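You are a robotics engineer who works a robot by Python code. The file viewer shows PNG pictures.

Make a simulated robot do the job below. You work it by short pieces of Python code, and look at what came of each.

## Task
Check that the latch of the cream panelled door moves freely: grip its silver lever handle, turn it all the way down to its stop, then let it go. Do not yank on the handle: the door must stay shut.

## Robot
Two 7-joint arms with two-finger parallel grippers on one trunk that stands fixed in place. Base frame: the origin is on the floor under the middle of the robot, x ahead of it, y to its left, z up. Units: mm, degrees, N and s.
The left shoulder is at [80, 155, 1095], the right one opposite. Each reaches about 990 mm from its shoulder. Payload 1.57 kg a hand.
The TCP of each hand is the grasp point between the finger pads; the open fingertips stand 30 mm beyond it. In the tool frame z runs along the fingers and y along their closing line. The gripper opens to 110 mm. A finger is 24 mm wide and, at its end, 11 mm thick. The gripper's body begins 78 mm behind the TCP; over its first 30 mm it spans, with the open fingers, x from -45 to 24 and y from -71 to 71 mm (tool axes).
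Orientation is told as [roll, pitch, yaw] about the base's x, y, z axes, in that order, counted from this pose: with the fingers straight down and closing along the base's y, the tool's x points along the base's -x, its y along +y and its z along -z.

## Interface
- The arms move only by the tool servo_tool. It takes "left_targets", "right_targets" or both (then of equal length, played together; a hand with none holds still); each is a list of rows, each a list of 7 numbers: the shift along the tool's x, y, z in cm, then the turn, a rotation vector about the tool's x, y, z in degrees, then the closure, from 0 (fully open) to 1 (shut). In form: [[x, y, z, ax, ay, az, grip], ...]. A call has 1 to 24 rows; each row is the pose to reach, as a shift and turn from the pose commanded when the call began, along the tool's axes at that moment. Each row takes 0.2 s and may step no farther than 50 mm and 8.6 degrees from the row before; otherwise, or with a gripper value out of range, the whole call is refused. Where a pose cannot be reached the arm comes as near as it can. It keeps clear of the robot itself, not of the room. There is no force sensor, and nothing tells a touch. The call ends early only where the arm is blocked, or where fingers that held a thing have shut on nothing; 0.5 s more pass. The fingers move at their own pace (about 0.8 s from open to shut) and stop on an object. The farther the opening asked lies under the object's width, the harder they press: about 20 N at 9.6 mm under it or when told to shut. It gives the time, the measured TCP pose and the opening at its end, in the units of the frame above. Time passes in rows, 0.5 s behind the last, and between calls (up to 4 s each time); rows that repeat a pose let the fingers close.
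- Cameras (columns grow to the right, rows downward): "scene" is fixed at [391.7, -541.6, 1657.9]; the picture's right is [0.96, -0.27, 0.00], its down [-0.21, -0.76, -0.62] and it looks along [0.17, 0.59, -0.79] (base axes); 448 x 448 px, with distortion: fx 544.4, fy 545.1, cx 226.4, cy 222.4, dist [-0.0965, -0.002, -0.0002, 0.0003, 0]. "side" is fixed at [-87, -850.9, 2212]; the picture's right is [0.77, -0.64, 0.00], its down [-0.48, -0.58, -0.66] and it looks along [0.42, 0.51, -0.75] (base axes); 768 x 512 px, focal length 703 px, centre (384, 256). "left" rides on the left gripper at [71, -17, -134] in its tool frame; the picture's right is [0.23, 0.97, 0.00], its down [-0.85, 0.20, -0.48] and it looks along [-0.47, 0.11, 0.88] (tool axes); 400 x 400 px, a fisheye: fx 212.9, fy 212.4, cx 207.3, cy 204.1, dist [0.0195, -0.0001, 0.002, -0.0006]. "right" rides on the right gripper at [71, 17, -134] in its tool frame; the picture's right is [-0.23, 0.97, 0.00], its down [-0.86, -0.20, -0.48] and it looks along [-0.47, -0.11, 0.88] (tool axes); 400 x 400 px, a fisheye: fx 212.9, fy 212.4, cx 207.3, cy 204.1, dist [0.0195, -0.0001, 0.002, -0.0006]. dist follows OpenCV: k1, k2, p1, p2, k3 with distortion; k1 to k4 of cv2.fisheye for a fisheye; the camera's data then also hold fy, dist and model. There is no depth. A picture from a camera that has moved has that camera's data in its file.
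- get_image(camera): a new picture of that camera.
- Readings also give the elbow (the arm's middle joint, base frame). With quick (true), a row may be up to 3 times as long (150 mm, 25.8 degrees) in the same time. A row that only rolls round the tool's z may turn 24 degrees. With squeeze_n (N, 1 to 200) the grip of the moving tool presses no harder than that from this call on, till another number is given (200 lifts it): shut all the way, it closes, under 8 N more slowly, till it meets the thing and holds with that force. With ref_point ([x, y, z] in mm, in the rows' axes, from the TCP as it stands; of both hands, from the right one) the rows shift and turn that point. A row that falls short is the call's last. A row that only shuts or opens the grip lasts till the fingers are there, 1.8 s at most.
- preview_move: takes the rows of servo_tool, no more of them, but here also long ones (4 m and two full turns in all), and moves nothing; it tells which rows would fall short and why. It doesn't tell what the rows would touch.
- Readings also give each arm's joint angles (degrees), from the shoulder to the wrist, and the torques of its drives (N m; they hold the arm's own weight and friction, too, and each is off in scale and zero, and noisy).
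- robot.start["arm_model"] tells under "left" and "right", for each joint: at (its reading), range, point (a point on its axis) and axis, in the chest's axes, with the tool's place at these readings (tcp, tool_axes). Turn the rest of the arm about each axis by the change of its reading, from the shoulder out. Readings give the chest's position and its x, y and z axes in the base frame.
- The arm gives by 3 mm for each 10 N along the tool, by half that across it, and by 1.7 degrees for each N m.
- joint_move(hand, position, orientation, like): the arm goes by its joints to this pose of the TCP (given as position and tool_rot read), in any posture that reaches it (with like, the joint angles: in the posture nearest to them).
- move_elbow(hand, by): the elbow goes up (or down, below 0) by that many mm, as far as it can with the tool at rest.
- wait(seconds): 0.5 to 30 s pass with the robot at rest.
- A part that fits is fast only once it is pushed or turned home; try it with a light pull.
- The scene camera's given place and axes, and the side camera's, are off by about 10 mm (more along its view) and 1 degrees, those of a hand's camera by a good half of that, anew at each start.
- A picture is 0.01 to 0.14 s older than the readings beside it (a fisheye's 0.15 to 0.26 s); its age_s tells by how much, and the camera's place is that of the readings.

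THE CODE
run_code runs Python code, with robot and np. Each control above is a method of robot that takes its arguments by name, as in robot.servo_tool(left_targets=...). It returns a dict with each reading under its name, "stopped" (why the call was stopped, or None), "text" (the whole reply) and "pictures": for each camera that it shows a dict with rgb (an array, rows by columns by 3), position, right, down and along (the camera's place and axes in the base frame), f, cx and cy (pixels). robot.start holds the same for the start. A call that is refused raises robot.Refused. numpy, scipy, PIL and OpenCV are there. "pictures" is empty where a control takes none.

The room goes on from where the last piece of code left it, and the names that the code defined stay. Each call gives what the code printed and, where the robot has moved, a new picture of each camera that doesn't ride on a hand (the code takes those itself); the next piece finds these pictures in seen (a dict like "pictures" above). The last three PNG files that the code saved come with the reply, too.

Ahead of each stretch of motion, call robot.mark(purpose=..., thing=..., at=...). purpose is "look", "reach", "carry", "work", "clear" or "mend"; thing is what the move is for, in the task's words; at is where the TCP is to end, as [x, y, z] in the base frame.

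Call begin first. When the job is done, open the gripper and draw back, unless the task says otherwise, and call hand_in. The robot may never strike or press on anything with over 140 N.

Request:
begin()

```text
The code runs in /workdir/runs/start0.
time: 0.0
left_position: [431.9, 36.3, 1217.8]
left_tool_rot: [0.0, 0.2, -0.1]
left_gripper_width: 110.3
left_joint angles: [-20.8, 0.8, 6.0, 103.4, -8.4, 80.0, 28.6]
left_joint torques: [-2.17, -8.85, 1.31, -8.58, 0.07, -0.01, 0.0]
left_elbow: [119.7, 193.9, 1484.9]
right_position: [623.0, -153.8, 1172.4]
right_tool_rot: [0.0, 0.0, 0.0]
right_gripper_width: 110.2
right_joint angles: [-6.9, 23.6, -2.2, 77.1, -8.4, 80.1, 6.4]
right_joint torques: [-3.26, -17.12, 1.63, -8.83, -0.01, 0.02, -0.01]
right_elbow: [270.8, -187.1, 1439.7]
chest position: [82.3, -0.0, 1094.2]
chest axes: [[1.0, 0.0, -0.0028], [0.0, 1.0, 0.0002], [0.0028, -0.0002, 1.0]]
at 0 s; pictures: scene, side
```

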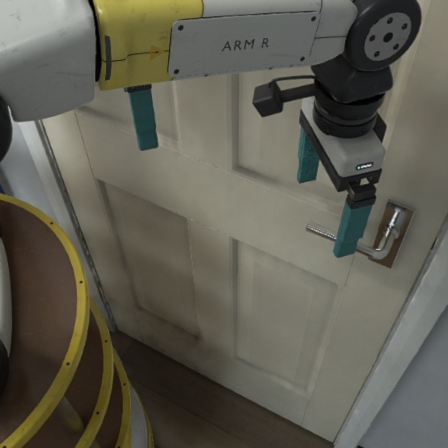

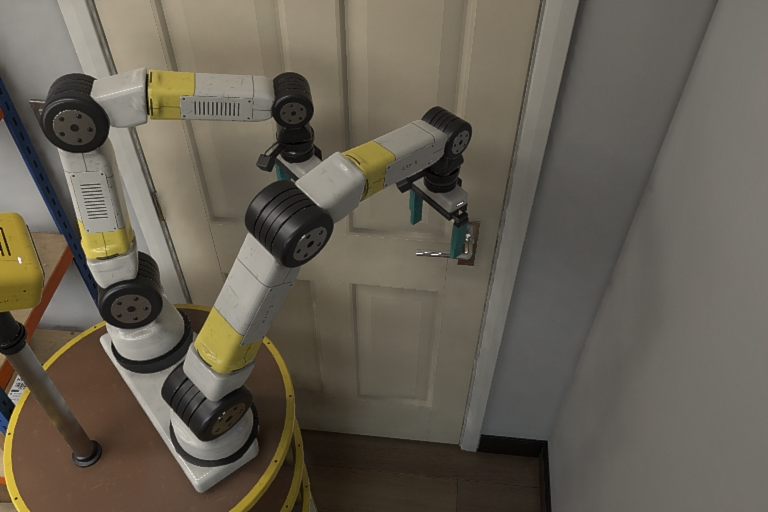

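```python
import numpy as np, cv2
from PIL import Image
print(robot.start.keys())
print(robot.start['arm_model'])
P={}
for c in ['scene','side','left','right']:
    r=robot.get_image(camera=c)
    p=r['pictures'][c]; P[c]=p
    print(c,{k:v for k,v in p.items() if k!='rgb'})
def crop(p,box,s,name):
    im=Image.fromarray(p['rgb']).crop(box)
    im=im.resize((im.width*s,im.height*s),Image.BICUBIC); im.save(name)
crop(P['scene'],(290,180,440,290),7,'a.png')
crop(P['side'],(400,205,500,280),10,'b.png')
im=np.hstack([P['left']['rgb'],P['right']['rgb']])
Image.fromarray(im).resize((1600,800),Image.BICUBIC).save('c.png')
```

```text
dict_keys(['stopped', 'text', 'time', 'left_position', 'left_tool_rot', 'left_gripper_width', 'left_joint angles', 'left_joint torques', 'left_elbow', 'right_position', 'right_tool_rot', 'right_gripper_width', 'right_joint angles', 'right_joint torques', 'right_elbow', 'chest position', 'chest axes', 'pictures', 'arm_model'])
{'left': {'at': [-20.76, 0.78, 6.04, 103.36, -8.43, 80.03, 28.56], 'range': [[-129.0, 129.0], [-84.0, 118.0], [-147.0, 147.0], [2.0, 147.0], [-164.0, 164.0], [-115.0, 115.0], [-172.0, 172.0]], 'point': [[-2.7, 131.2, -147.8], [-3.1, 155.2, 0.3], [-1.9, 173.4, 116.6], [35.2, 198.6, 390.1], [139.9, 148.0, 408.9], [344.6, 36.6, 368.9], [345.0, 36.6, 298.9]], 'axis': [[-0.0028, 0.1595, 0.9872], [0.3549, 0.9231, -0.1481], [-0.01, -0.1547, -0.9879], [0.4514, 0.8809, -0.1425], [-0.8658, 0.471, 0.169], [0.4782, 0.8783, 0.0021], [-0.0047, 0.0001, 1.0]], 'slides': [False, False, False, False, False, False, False], 'tcp': [345.8, 36.6, 126.0], 'tool_axes': [[-1.0, 0.0, -0.0047], [0.0, 1.0, -0.0001], [0.0047, -0.0001, -1.0]]}, 'right': {'at': [-6.95, 23.58, -2.2, 77.08, -8.39, 80.14, 6.4], 'range': [[-129.0, 129.0], [-84.0, 118.0], [-147.0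, 147.0], [2.0, 147.0], [-164.0, 164.0], [-115.0, 115.0], [-172.0, 172.0]], 'point': [[-2.7, -131.0, -147.7], [-3.1, -154.8, 0.4], [43.3, -166.4, 107.9], [186.8, -188.1, 344.0], [302.8, -180.7, 363.1], [534.6, -154.7, 323.7], [534.9, -154.7, 253.7]], 'axis': [[0.0028, 0.1592, -0.9872], [-0.1214, 0.98, 0.1576], [0.3945, -0.0981, 0.9137], [-0.0863, 0.9859, 0.1431], [0.9799, 0.11, -0.1665], [-0.1117, 0.9937, -0.0008], [0.0049, -0.0002, -1.0]], 'slides': [False, False, False, False, False, False, False], 'tcp': [535.8, -154.7, 80.7], 'tool_axes': [[-1.0, -0.0002, -0.0049], [-0.0002, 1.0, -0.0002], [0.0049, -0.0002, -1.0]]}}
scene {'position': array([ 391.7, -541.6, 1657.9]), 'right': array([ 0.9626, -0.2708,  0.    ]), 'down': array([-0.2134, -0.7588, -0.6153]), 'along': array([ 0.1666,  0.5924, -0.7883]), 'f': 544.4, 'cx': 226.4, 'cy': 222.4, 'fy': 545.1, 'dist': array([-0.0965, -0.002 , -0.0002,  0.0003,  0.    ]), 'model': 'radial', 'age_s': 0.123}
side {'position': array([ -87. , -850.9, 2212. ]), 'right': array([ 0.7697, -0.6383,  0.    ]), 'down': array([-0.478 , -0.5764, -0.6628]), 'along': array([ 0.4231,  0.5102, -0.7488]), 'f': 703.4, 'cx': 384.0, 'cy': 256.0, 'age_s': 0.125}
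left {'position': array([ 360.8,   19.7, 1353.1]), 'right': array([-0.2283,  0.9736,  0.0016]), 'down': array([0.8555, 0.1998, 0.4776]), 'along': array([ 0.4647,  0.1105, -0.8785]), 'f': 212.9, 'cx': 207.3, 'cy': 204.1, 'fy': 212.4, 'dist': array([ 0.0195, -0.0001,  0.002 , -0.0006]), 'model': 'fisheye', 'age_s': 0.181}
right {'position': array([ 552.5, -138.8, 1305.4]), 'right': array([ 2.280e-01,  9.737e-01, -2.000e-04]), 'down': array([ 0.8549, -0.2   ,  0.4786]), 'along': array([ 0.466 , -0.1093, -0.878 ]), 'f': 212.9, 'cx': 207.3, 'cy': 204.1, 'fy': 212.4, 'dist': array([ 0.0195, -0.0001,  0.002 , -0.0006]), 'model': 'fisheye', 'age_s': 0.225}
at 0 s; pictures: a.png, b.png, c.png
```

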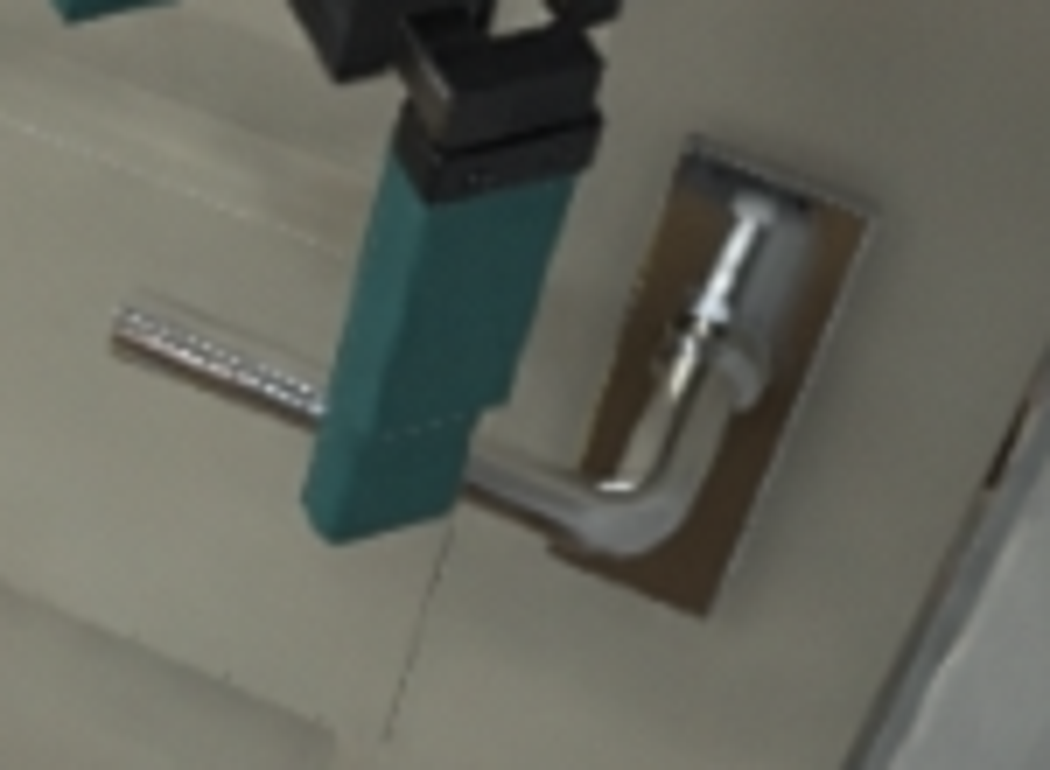

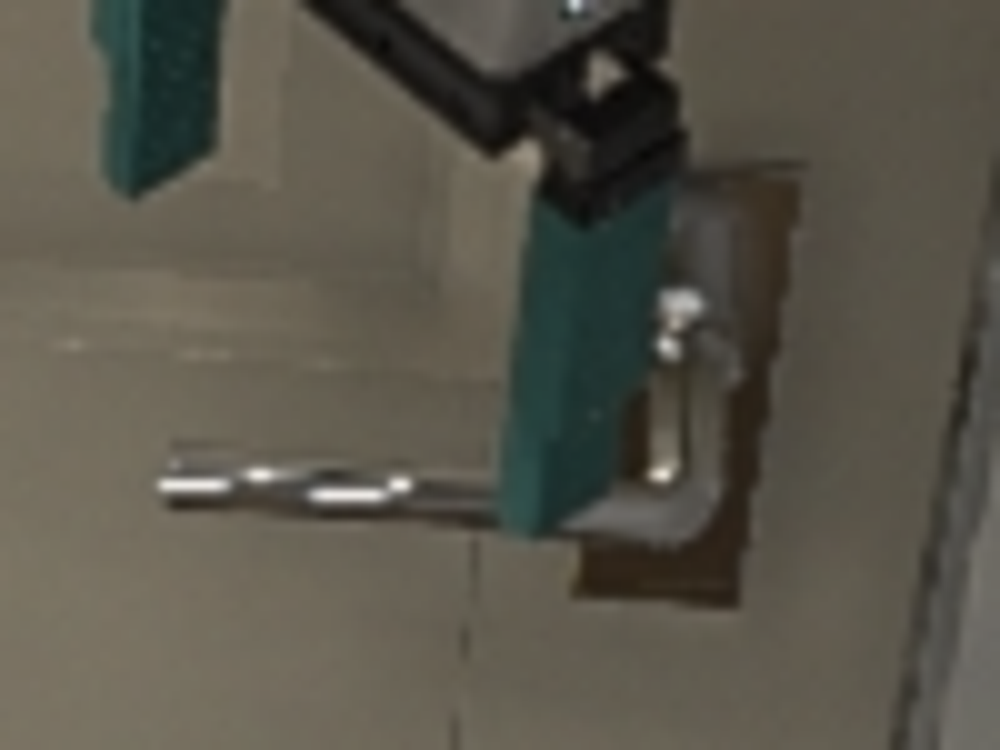

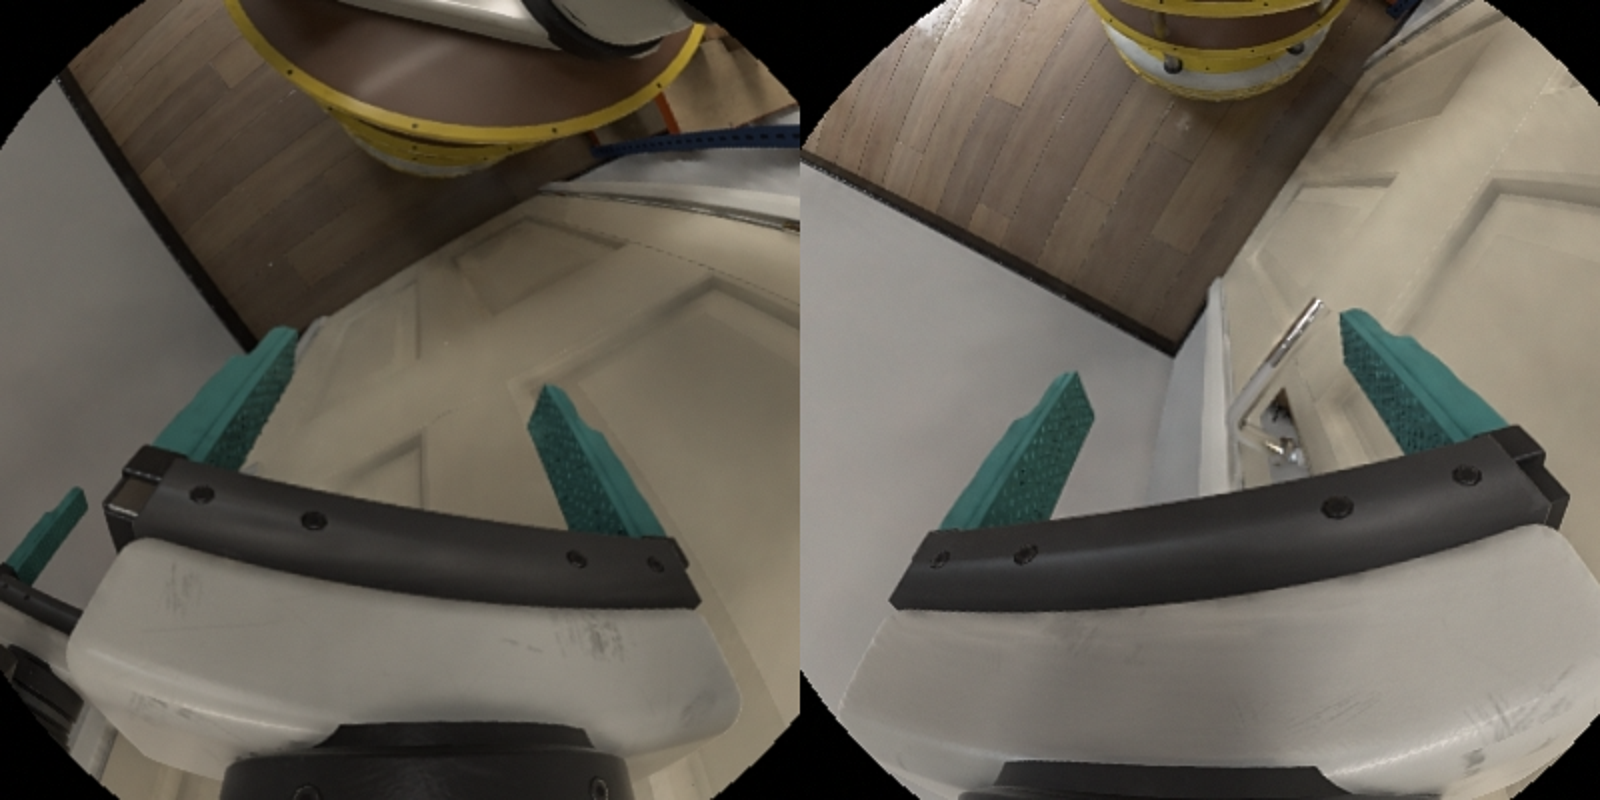

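```python
def ray(p,u,v):
    f=p['f'];fy=p.get('fy',f)
    K=np.array([[f,0,p['cx']],[0,fy,p['cy']],[0,0,1.]])
    pt=np.array([[[u,v]]],float)
    m=p.get('model')
    if m=='fisheye':
        xd=np.array([(u-p['cx'])/f,(v-p['cy'])/fy]); td=np.linalg.norm(xd); t=td; k=p['dist']
        for i in range(30): t=td/(1+k[0]*t**2+k[1]*t**4+k[2]*t**6+k[3]*t**8)
        d=np.r_[xd/max(td,1e-9)*np.sin(t),np.cos(t)]
    elif m=='radial':
        x=cv2.undistortPoints(pt,K,np.array(p['dist']))[0,0]; d=np.r_[x,1]
    else: d=np.array([(u-p['cx'])/f,(v-p['cy'])/fy,1])
    d=d[0]*p['right']+d[1]*p['down']+d[2]*p['along']
    return np.array(p['position'],float),d/np.linalg.norm(d)
def proj(p,X):
    d=np.array(X,float)-p['position']; c=np.array([d@p['right'],d@p['down'],d@p['along']])
    f=p['f'];fy=p.get('fy',f);m=p.get('model')
    if m=='fisheye':
        r=np.hypot(c[0],c[1]);t=np.arctan2(r,c[2]);k=p['dist']
        td=t*(1+k[0]*t**2+k[1]*t**4+k[2]*t**6+k[3]*t**8); x=c[:2]/max(r,1e-9)*td
    elif m=='radial':
        x=c[:2]/c[2];k=p['dist'];r2=x@x
        x=x*(1+k[0]*r2+k[1]*r2**2+k[4]*r2**3)+np.array([2*k[2]*x[0]*x[1]+k[3]*(r2+2*x[0]**2),k[2]*(r2+2*x[1]**2)+2*k[3]*x[0]*x[1]])
    else: x=c[:2]/c[2]
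    return np.array([p['cx']+f*x[0],p['cy']+fy*x[1]])
def tri(rs):
    A=np.zeros((3,3));b=np.zeros(3)
    for o,d in rs:
        M=np.eye(3)-np.outer(d,d);A+=M;b+=M@o
    X=np.linalg.solve(A,b)
    return X,[round(float(np.linalg.norm(np.cross(X-o,d))),1) for o,d in rs]
def atz(r,z): o,d=r; return o+d*(z-o[2])/d[2]
crop(P['right'],(180,125,300,255),8,'c.png')
crop(P['scene'],(0,0,448,448),3,'a.png')
crop(P['side'],(150,150,620,512),3,'b.png')
```

```text
at 0 s; pictures: c.png, a.png, b.png
```

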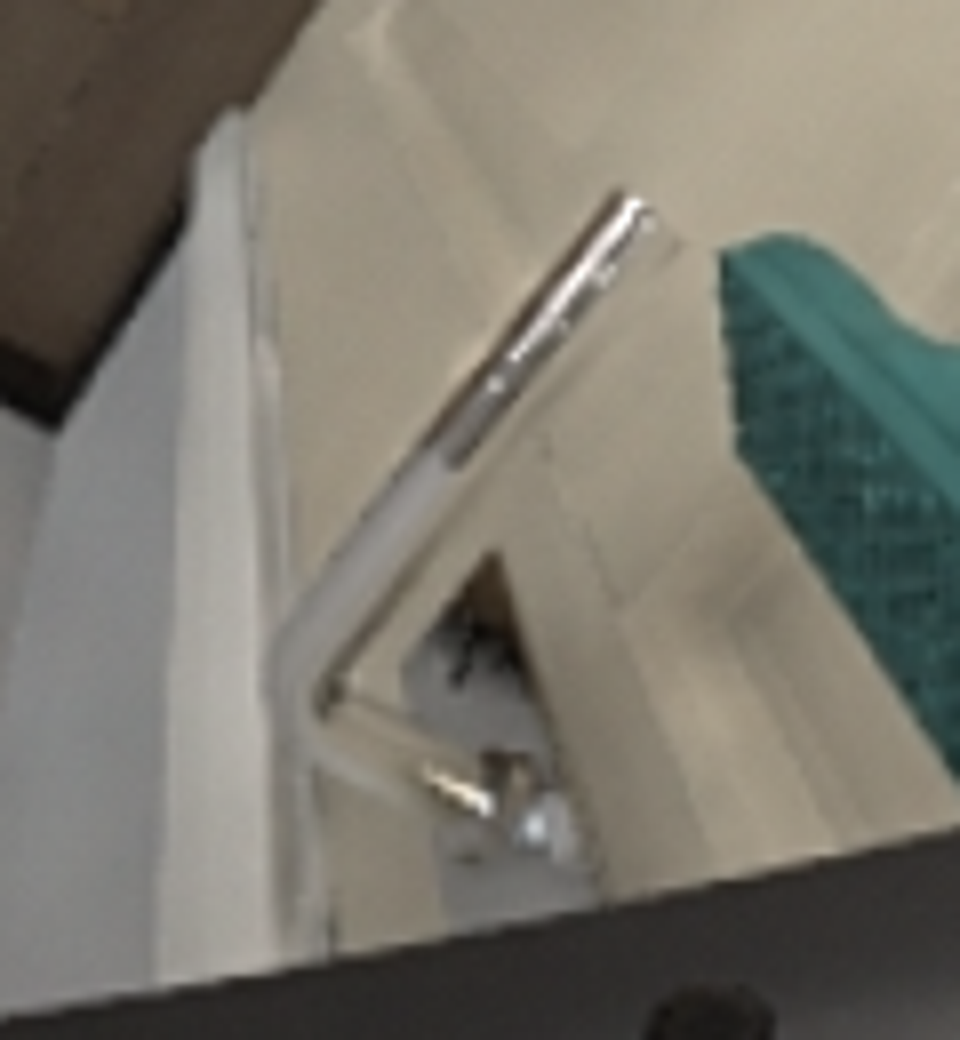

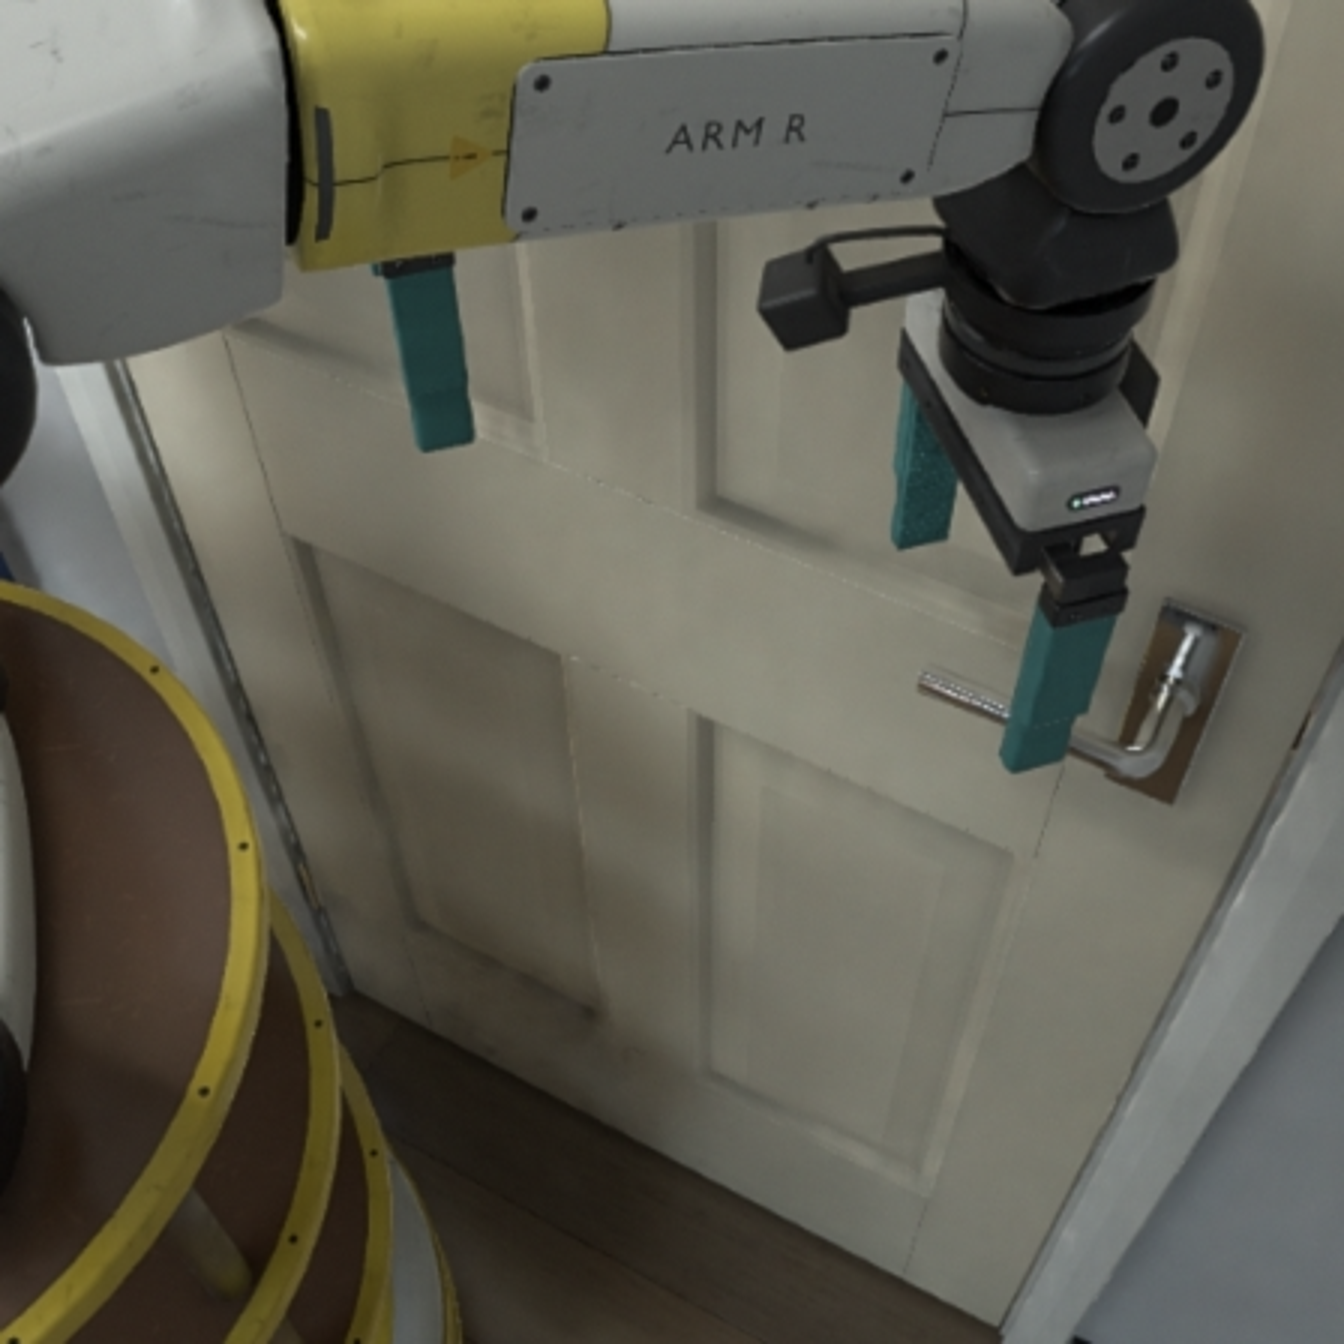

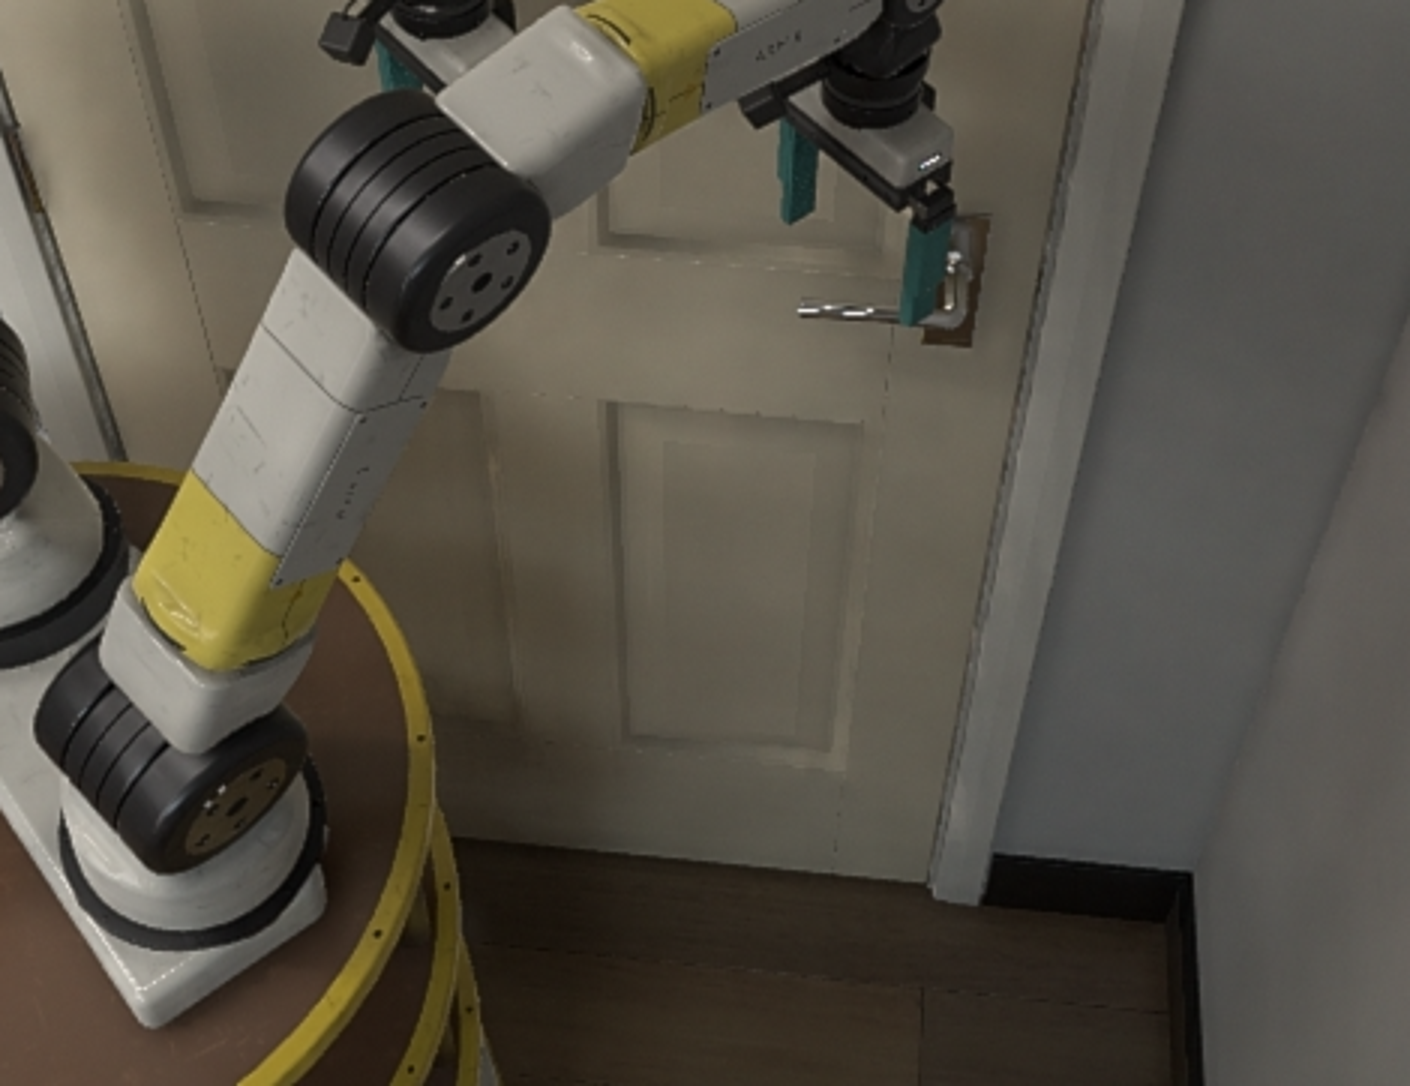

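```python
sc=lambda u,v:ray(P['scene'],290+u/7-.5,180+v/7-.5)
sd=lambda u,v:ray(P['side'],400+u/10-.5,205+v/10-.5)
rt=lambda u,v:ray(P['right'],180+u/8-.5,125+v/8-.5)
np.set_printoptions(precision=3,suppress=True)
F={'tip':[sc(125,322),sd(165,473),rt(648,215)],
'bend':[sc(645,540),sd(685,520),rt(290,695)],
'base':[sc(715,360),sd(692,350),rt(505,805)],
'BL':[sc(548,548),sd(573,597),rt(497,548)],
'BR':[sc(706,618),sd(738,607),rt(400,660)],
'TR':[sc(877,212),sd(805,165)]}
for k,v in F.items():
    print(k,tri(v), tri(v[:2])[0], tri(v[::2])[0] if len(v)>2 else '')
s3=lambda u,v:ray(P['scene'],u/3-.5,v/3-.5)
d3=lambda u,v:ray(P['side'],150+u/3-.5,150+v/3-.5)
r2=lambda u,v:ray(P['right'],(u-800)/2-.5,v/2-.5)
l2=lambda u,v:ray(P['left'],(u)/2-.5,v/2-.5)
for a,b in [(s3(355,992),s3(1000,1328)),(d3(455,838),d3(930,884)),(r2(1365,70),r2(1225,278)),(l2(540,195),l2(330,316))]:
    A,B=atz(a,5),atz(b,5);print(A,B,np.degrees(np.arctan2(*(B-A)[1::-1])))
# fingertips check
for c in ['scene','side']:
    for h,pos in [('r',np.array(robot.start['right_position'])),('l',np.array(robot.start['left_position']))]:
        for sy in (-1,1):
            print(c,h,sy,[ (proj(P[c],pos+[sx*12,sy*60.5-5.5,-30])+.5-(0 if c=='scene' else 150))*3 for sx in(-1,1)])
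```

```text
tip (array([ 644.765,  -84.132, 1015.772]), [10.9, 10.7, 4.6]) [ 643.021  -90.194 1023.676] [651.769 -76.588 985.621]
bend (array([ 730.366, -166.264, 1010.203]), [8.8, 10.3, 4.4]) [ 708.569 -189.133 1050.755] [ 736.382 -166.875  992.814]
base (array([ 769.427, -126.69 , 1006.947]), [7.9, 10.3, 3.9]) [ 743.818 -152.858 1050.314] [ 774.672 -126.023  991.771]
BL (array([ 751.461, -114.8  ,  923.948]), [7.6, 8.9, 5.1]) [ 733.367 -135.929  960.688] [ 758.256 -112.129  903.166]
BR (array([ 777.451, -144.374,  926.277]), [7.6, 9.7, 6.0]) [ 745.731 -175.977  984.855] [ 784.056 -143.3    906.924]
TR (array([ 765.948, -157.768, 1097.334]), [9.1, 9.1]) [ 765.948 -157.768 1097.334] 
[265.668 357.702   5.   ] [ 821.463 -182.824    5.   ] -44.20203885366465
[433.508 223.333   5.   ] [ 813.445 -165.772    5.   ] -45.683005308129786
[237.828 384.095   5.   ] [ 803.536 -168.378    5.   ] -44.32190128400637
[250.459 391.388   5.   ] [ 796.44  -166.048    5.   ] -45.594816356338164
scene r -1 [array([999.061, 736.078]), array([1055.519,  722.489])]
scene r 1 [array([891.399, 516.911]), array([943.031, 506.144])]
scene l -1 [array([413.734, 416.415]), array([470.13 , 405.471])]
scene l 1 [array([369.954, 243.628]), array([420.895, 234.531])]
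side r -1 [array([903.505, 336.642]), array([929.373, 319.572])]
side r 1 [array([785.037, 236.482]), array([810.642, 220.802])]
side l -1 [array([501.56 , 264.049]), array([530.65 , 247.286])]
side l 1 [array([398.617, 165.731]), array([427.197, 150.348])]
at 0 s; pictures: none, as the robot has not moved
```

```python
def avg(c,n=6):
    ps=[robot.get_image(camera=c)['pictures'][c] for i in range(n)]
    p=dict(ps[0]); p['rgb']=np.mean([q['rgb'] for q in ps],0).round().astype(np.uint8); return p
def cropg(p,box,s,name,gain=1.0):
    im=Image.fromarray(p['rgb']).crop(box)
    im=im.resize((im.width*s,im.height*s),Image.BICUBIC)
    a=np.array(im).astype(float); lo,hi=np.percentile(a,1),np.percentile(a,99.5)
    Image.fromarray(np.clip((a-lo)/(hi-lo)*255,0,255).astype(np.uint8)).save(name)
cropg(P['scene'],(285,140,425,280),8,'a.png')
cropg(P['side'],(395,185,495,275),11,'b.png')
cropg(P['right'],(100,20,400,270),5,'c.png')
```

```text
at 0 s; pictures: a.png, b.png, c.png
```

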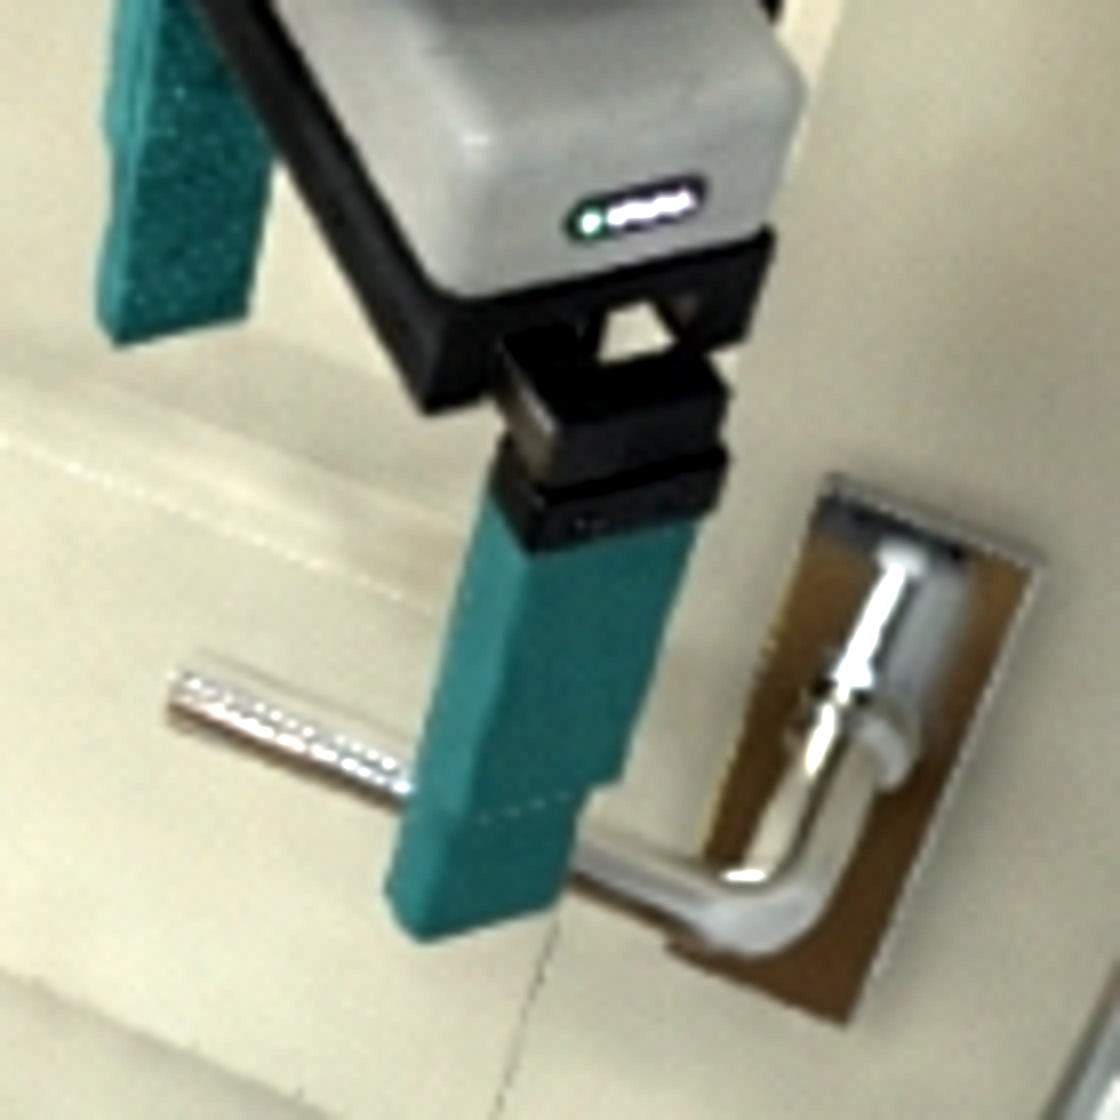

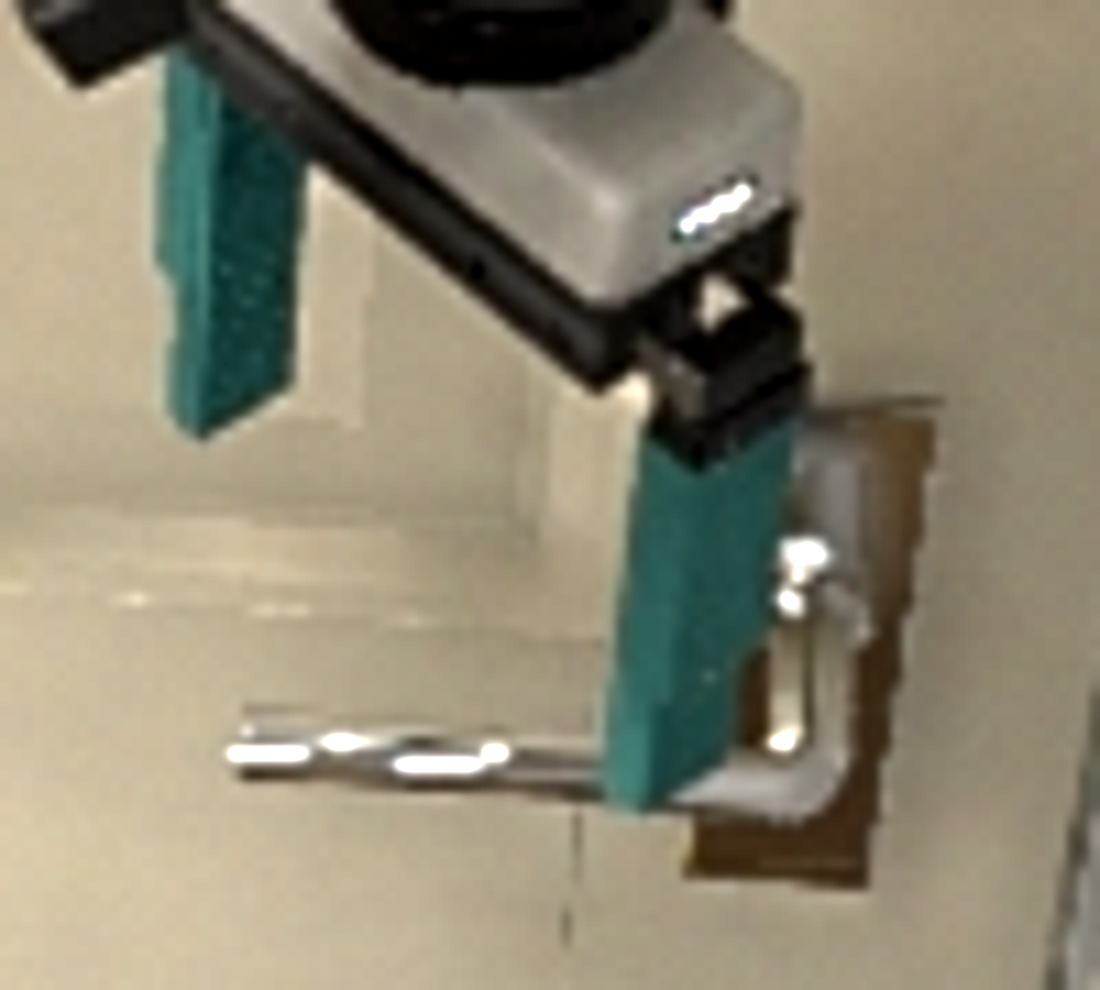

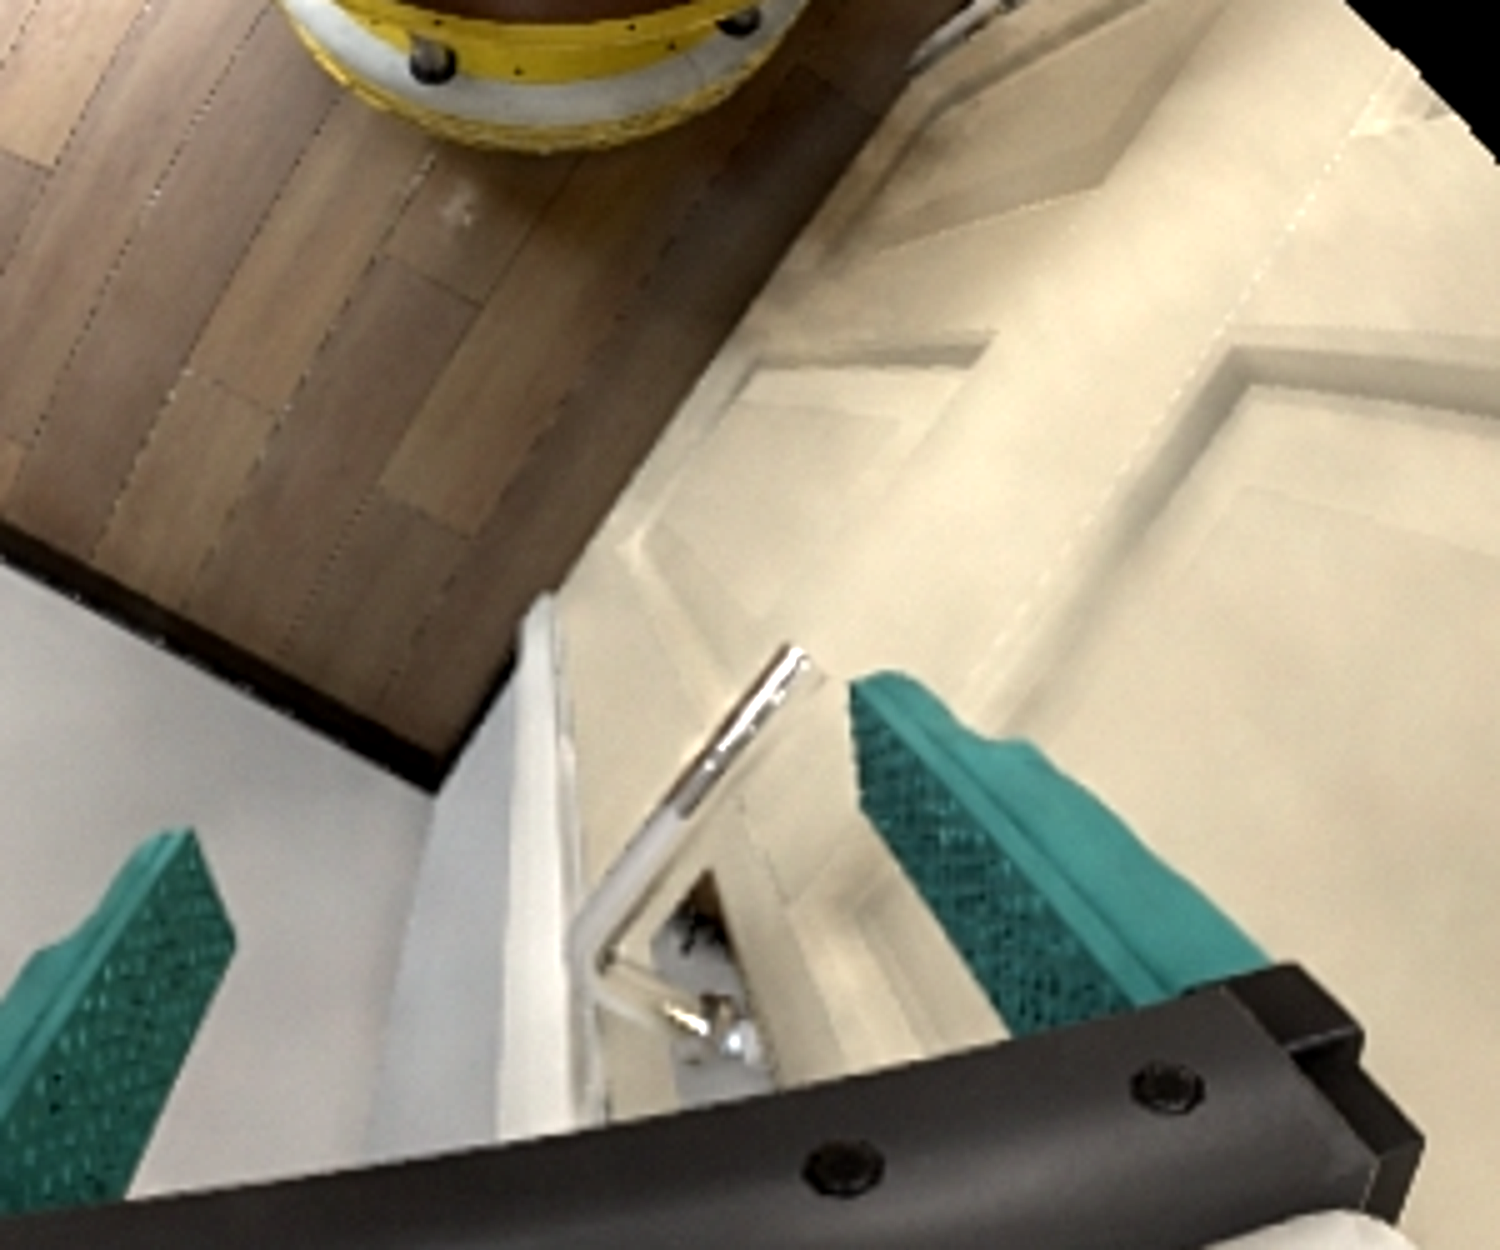

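```python
from scipy.optimize import least_squares
from scipy.spatial.transform import Rotation as Ro
S8=lambda u,v:('scene',285+u/8-.5,140+v/8-.5)
D11=lambda u,v:('side',395+u/11-.5,185+v/11-.5)
R5=lambda u,v:('right',100+u/5-.5,20+v/5-.5)
R8=lambda u,v:('right',180+u/8-.5,125+v/8-.5)
S3=lambda u,v:('scene',u/3-.5,v/3-.5)
D3=lambda u,v:('side',150+u/3-.5,150+v/3-.5)
T=np.array(robot.start['right_position']);TL=np.array(robot.start['left_position'])
known=[(T+[-12,55,-30],[S8(118,350),D11(203,440),R5(850,682)]),
(T+[12,55,-30],[S8(247,320),D11(295,383),R5(860,806)]),
(T+[-12,-55,-30],[S8(385,897),R5(191,827)]),
(T+[12,-55,-30],[R5(237,942)]),
(T+[-12,-64,-30],[S8(420,943),D11(645,812)]),
(T+[12,-64,-30],[S8(557,908),D11(730,765)]),
(TL+[-12,-64,-30],[S3(423,452)]),(TL+[12,-64,-30],[S3(474,442)])]
# door frame: origin = pivot on door face; s along t (to latch side), d out, z up
names=['px','py','pz','yaw','L','D','w','hb','ht','th','a_s','a_z','b_z','c_s','c_z','e_s','tipz']
x0=np.array([775,-125,1005,-45,120,60,22,75,75,3,-300,-200,20,70,5,-730,0.])
def model(x):
    g=dict(zip(names,x));a=np.radians(g['yaw']);t=np.array([np.cos(a),np.sin(a),0]);o=np.array([np.sin(a),-np.cos(a),0])
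    O=x[:3];W=lambda s,d,z:O+s*t+d*o+[0,0,z]
    return g,W
def pts(x):
    g,W=model(x)
    return [(W(-g['L'],g['D'],g['tipz']),[S8(180,686),D11(238,742),R8(648,215)],.7),
    (W(0,g['D'],0),[S8(785,930),D11(805,785),R8(290,700)],1.5),
    (W(0,g['th']+6,0),[S8(850,740),D11(820,620),R8(495,805)],2),
    (W(-g['w'],g['th'],-g['hb']),[S8(665,946),D11(685,877),R8(495,548)],.7),
    (W(g['w'],g['th'],-g['hb']),[S8(846,1026),D11(866,888),R8(400,660)],.7),
    (W(g['w'],0,g['ht']),[S8(1046,555),D11(943,398)],.7),
    (W(-g['w'],0,g['ht']),[S8(833,472)],.7),
    (W(g['a_s'],0,g['a_z']),[S3(694,710),D3(607,402),R5(990,345)],1.2),
    (W(g['a_s'],0,g['b_z']),[S3(698,508),D3(600,245),R5(1232,347)],1.2),
    (W(g['c_s'],0,g['c_z']-x[2]),[S3(1000,1328),D3(930,884),R5(556,593)],1),
    (W(g['e_s'],0,g['c_z']-x[2]),[S3(355,992),R5(912,75)],1.2)]
def adj(p,c):
    q=dict(p);M=np.array([p['right'],p['down'],p['along']]).T
    q['position']=p['position']+M@c[:3];M2=M@Ro.from_rotvec(np.radians(c[3:])).as_matrix()
    q['right'],q['down'],q['along']=M2.T;return q
cn=['scene','side','right'];n0=len(x0)
sig={'scene':[6,6,12,.7,.7,.7],'side':[6,6,12,.7,.7,.7],'right':[3.5,3.5,6,.4,.4,.4]}
def res(x):
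    C={c:adj(P[c],x[n0+6*i:n0+6*i+6]) for i,c in enumerate(cn)}
    r=[]
    for X,obs in known:
        for c,u,v in obs: r+=list((proj(C[c],X)-[u,v])/1.0)
    for X,obs,s in pts(x[:n0]):
        for c,u,v in obs: r+=list((proj(C[c],X)-[u,v])/s)
    for i,c in enumerate(cn): r+=list(x[n0+6*i:n0+6*i+6]/sig[c])
    r+=[(x[9]-3)/2,(x[14]-6)/4,x[16]/4]
    return np.array(r)
sol=least_squares(res,np.r_[x0,np.zeros(18)],loss='soft_l1')
sd_=np.sqrt(np.diag(np.linalg.inv(sol.jac.T@sol.jac)))
for n,v,s in zip(names,sol.x,sd_):print(n,round(v,1),round(s,1))
print(sol.x[n0:].reshape(3,6));print(np.round(sol.fun,1))
```

```text
px 765.2 2.0
py -121.8 1.9
pz 1019.3 2.8
yaw -44.7 0.4
L 115.8 1.1
D 55.6 2.4
w 19.7 0.5
hb 90.7 2.8
ht 57.3 3.1
th 3.2 1.8
a_s -274.3 2.1
a_z -198.6 5.3
b_z -9.1 4.2
c_s 68.1 4.2
c_z 6.0 3.9
e_s -712.6 6.7
tipz -0.4 2.4
[[ -1.933 -18.521   2.593  -0.178  -0.135   0.492]
 [ -1.78    2.098  18.5    -0.175  -0.022  -0.627]
 [  2.756   1.405   4.377  -0.401   0.374  -0.162]]
[ 0.1  0.4  0.   0.6 -0.9 -0.1  1.3  0.3  0.4  0.6  0.1  2.1 -0.1 -0.8
  0.1 -0.6  0.5  0.3 -1.5 -0.5 -1.2  0.4  0.2 -0.9 -0.1 -1.  -1.6  0.6
  0.2  0.   0.4 -0.2  0.5  0.   0.1 -0.8 -1.3 -0.5  0.4 -0.1 -0.2  0.
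 -0.   0.2 -0.2 -0.1 -1.  -0.2 -0.   0.9 -0.2 -0.5  0.1 -0.2  0.2  0.2
  0.  -0.1  0.9  0.8 -0.  -0.2 -0.2  0.1  0.2  0.1  0.9  0.4  0.  -0.3
  0.1 -0.5 -0.2 -0.1  0.1  0.2  0.1 -0.2 -0.2  0.   0.1  0.  -0.1  0.1
 -0.4 -0.4 -0.5  1.1 -0.3 -3.1  0.2 -0.3 -0.2  0.7 -0.3  0.3  1.5 -0.3
 -0.  -0.9  0.8  0.4  0.7 -1.   0.9 -0.4  0.1  0.  -0.1]
at 0 s; pictures: none, as the robot has not moved
```

```python
R0=np.diag([-1.,1,-1])
def Rof(rpy): return Ro.from_euler('xyz',rpy,degrees=True).as_matrix()@R0
def rpy_of(R): return Ro.from_matrix(R@R0.T).as_euler('xyz',degrees=True)
def rows(p0,Ra,poses):
    return [list(map(float,np.r_[Ra.T@(p-p0)/10,np.degrees(Ro.from_matrix(Ra.T@R).as_rotvec()),g])) for p,R,g in poses]
CAM={c:adj(P[c],sol.x[n0+6*i:n0+6*i+6]) for i,c in enumerate(cn)}
O=sol.x[:3].copy();a=np.radians(-44.8)
t=np.array([np.cos(a),np.sin(a),0]);o=np.array([np.sin(a),-np.cos(a),0]);up=np.array([0,0,1.])
Rg=np.array([-t,up,-o]).T;print(np.linalg.det(Rg),rpy_of(Rg))
G=O-78*t+56*o; pre=G+75*o;print(G,pre)
pc=T.copy();Rc=Rof(robot.start['right_tool_rot'])
def ease(n,ramp=0.25):
    u=(np.arange(n)+.5)/n;v=np.minimum(1,np.minimum(u,1-u)/ramp);return np.cumsum(v)/v.sum()
rv=Ro.from_matrix(Rc.T@Rg).as_rotvec()
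path=[(pc+(pre-pc)*s,Rc@Ro.from_rotvec(rv*s).as_matrix(),0.4*s) for s in ease(16)]
r=robot.preview_move(right_targets=rows(pc,Rc,path));print(r['text'])
def turned(ang,G=G,Rg=Rg):
    M=Ro.from_rotvec(o*np.radians(ang)).as_matrix();return O+M@(G-O),M@Rg
print(turned(45)[0])
r=robot.preview_move(right_targets=rows(pc,Rc,path+[(G,Rg,.4)]+[(*turned(k),1) for k in(15,30,45,60)]));print(r)
```

```text
0.9999999999999998 [ 90.    0.  -44.8]
[ 670.417 -106.609 1019.341] [ 617.569 -159.827 1019.341]
every row is in reach
[ 686.628 -122.707  964.186]
{'stopped': None, 'text': 'every row is in reach', 'every row is in reach': '', 'pictures': {}}
at 0 s; pictures: scene, side
```

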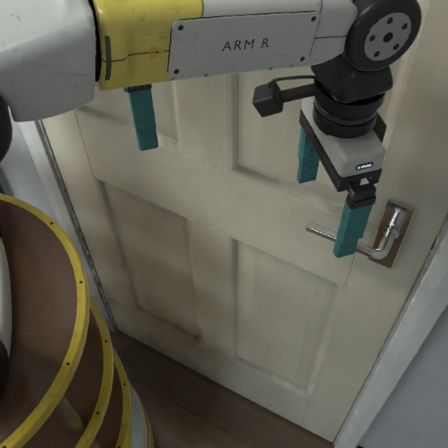

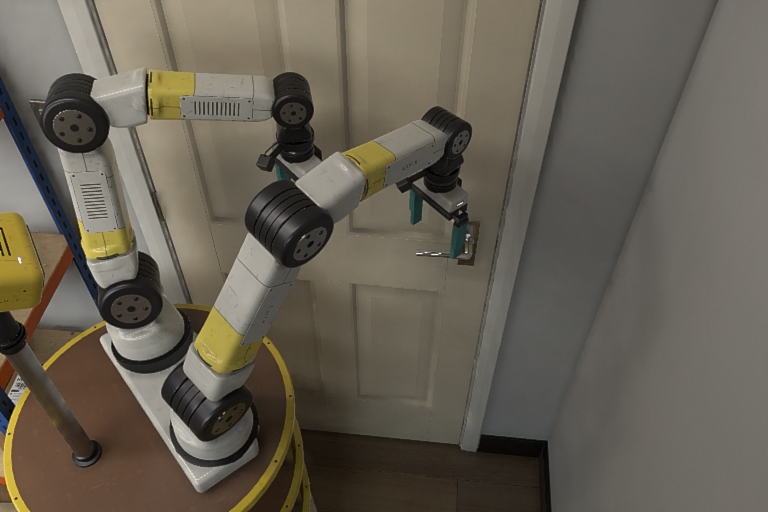

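```python
robot.mark(purpose='reach',thing='silver lever handle',at=[float(v) for v in G])
r1=robot.servo_tool(right_targets=rows(pc,Rc,path));print(r1['text'])
pc,Rc=pre.copy(),Rg.copy()
P1={c:robot.get_image(camera=c)['pictures'][c] for c in ['right','left','scene','side']}
crop(P1['right'],(0,0,400,400),3,'a.png')
crop(P1['left'],(0,0,400,400),3,'b.png')
crop(P1['scene'],(230,170,430,330),6,'c.png')
```

```text
time: 4.5
left_position: [431.7, 35.8, 1217.7]
left_tool_rot: [0.1, 0.2, -0.1]
left_gripper_width: 110.3
left_joint angles: [-20.7, 0.8, 6.0, 103.4, -8.4, 80.1, 28.5]
left_joint torques: [-1.86, -9.04, 1.23, -8.53, 0.08, 0.03, -0.01]
left_elbow: [120.4, 197.4, 1484.6]
right_position: [617.0, -162.0, 1019.1]
right_tool_rot: [90.1, 0.1, -44.6]
right_gripper_width: 66.3
right_joint angles: [42.0, 40.6, 17.4, 125.3, 101.9, 68.9, -84.0]
right_joint torques: [-3.2, -18.49, 4.74, -3.05, 0.22, 1.38, -0.03]
right_elbow: [298.1, -378.6, 1335.1]
right joints allow a turn about the tool's z of: [260.0, -90.0]
chest position: [83.0, -0.6, 1095.5]
chest axes: [[1.0, 0.0, -0.0027], [0.0, 1.0, 0.0007], [0.0027, -0.0007, 1.0]]
at 4 s; pictures: scene, side, a.png, b.png, c.png
```

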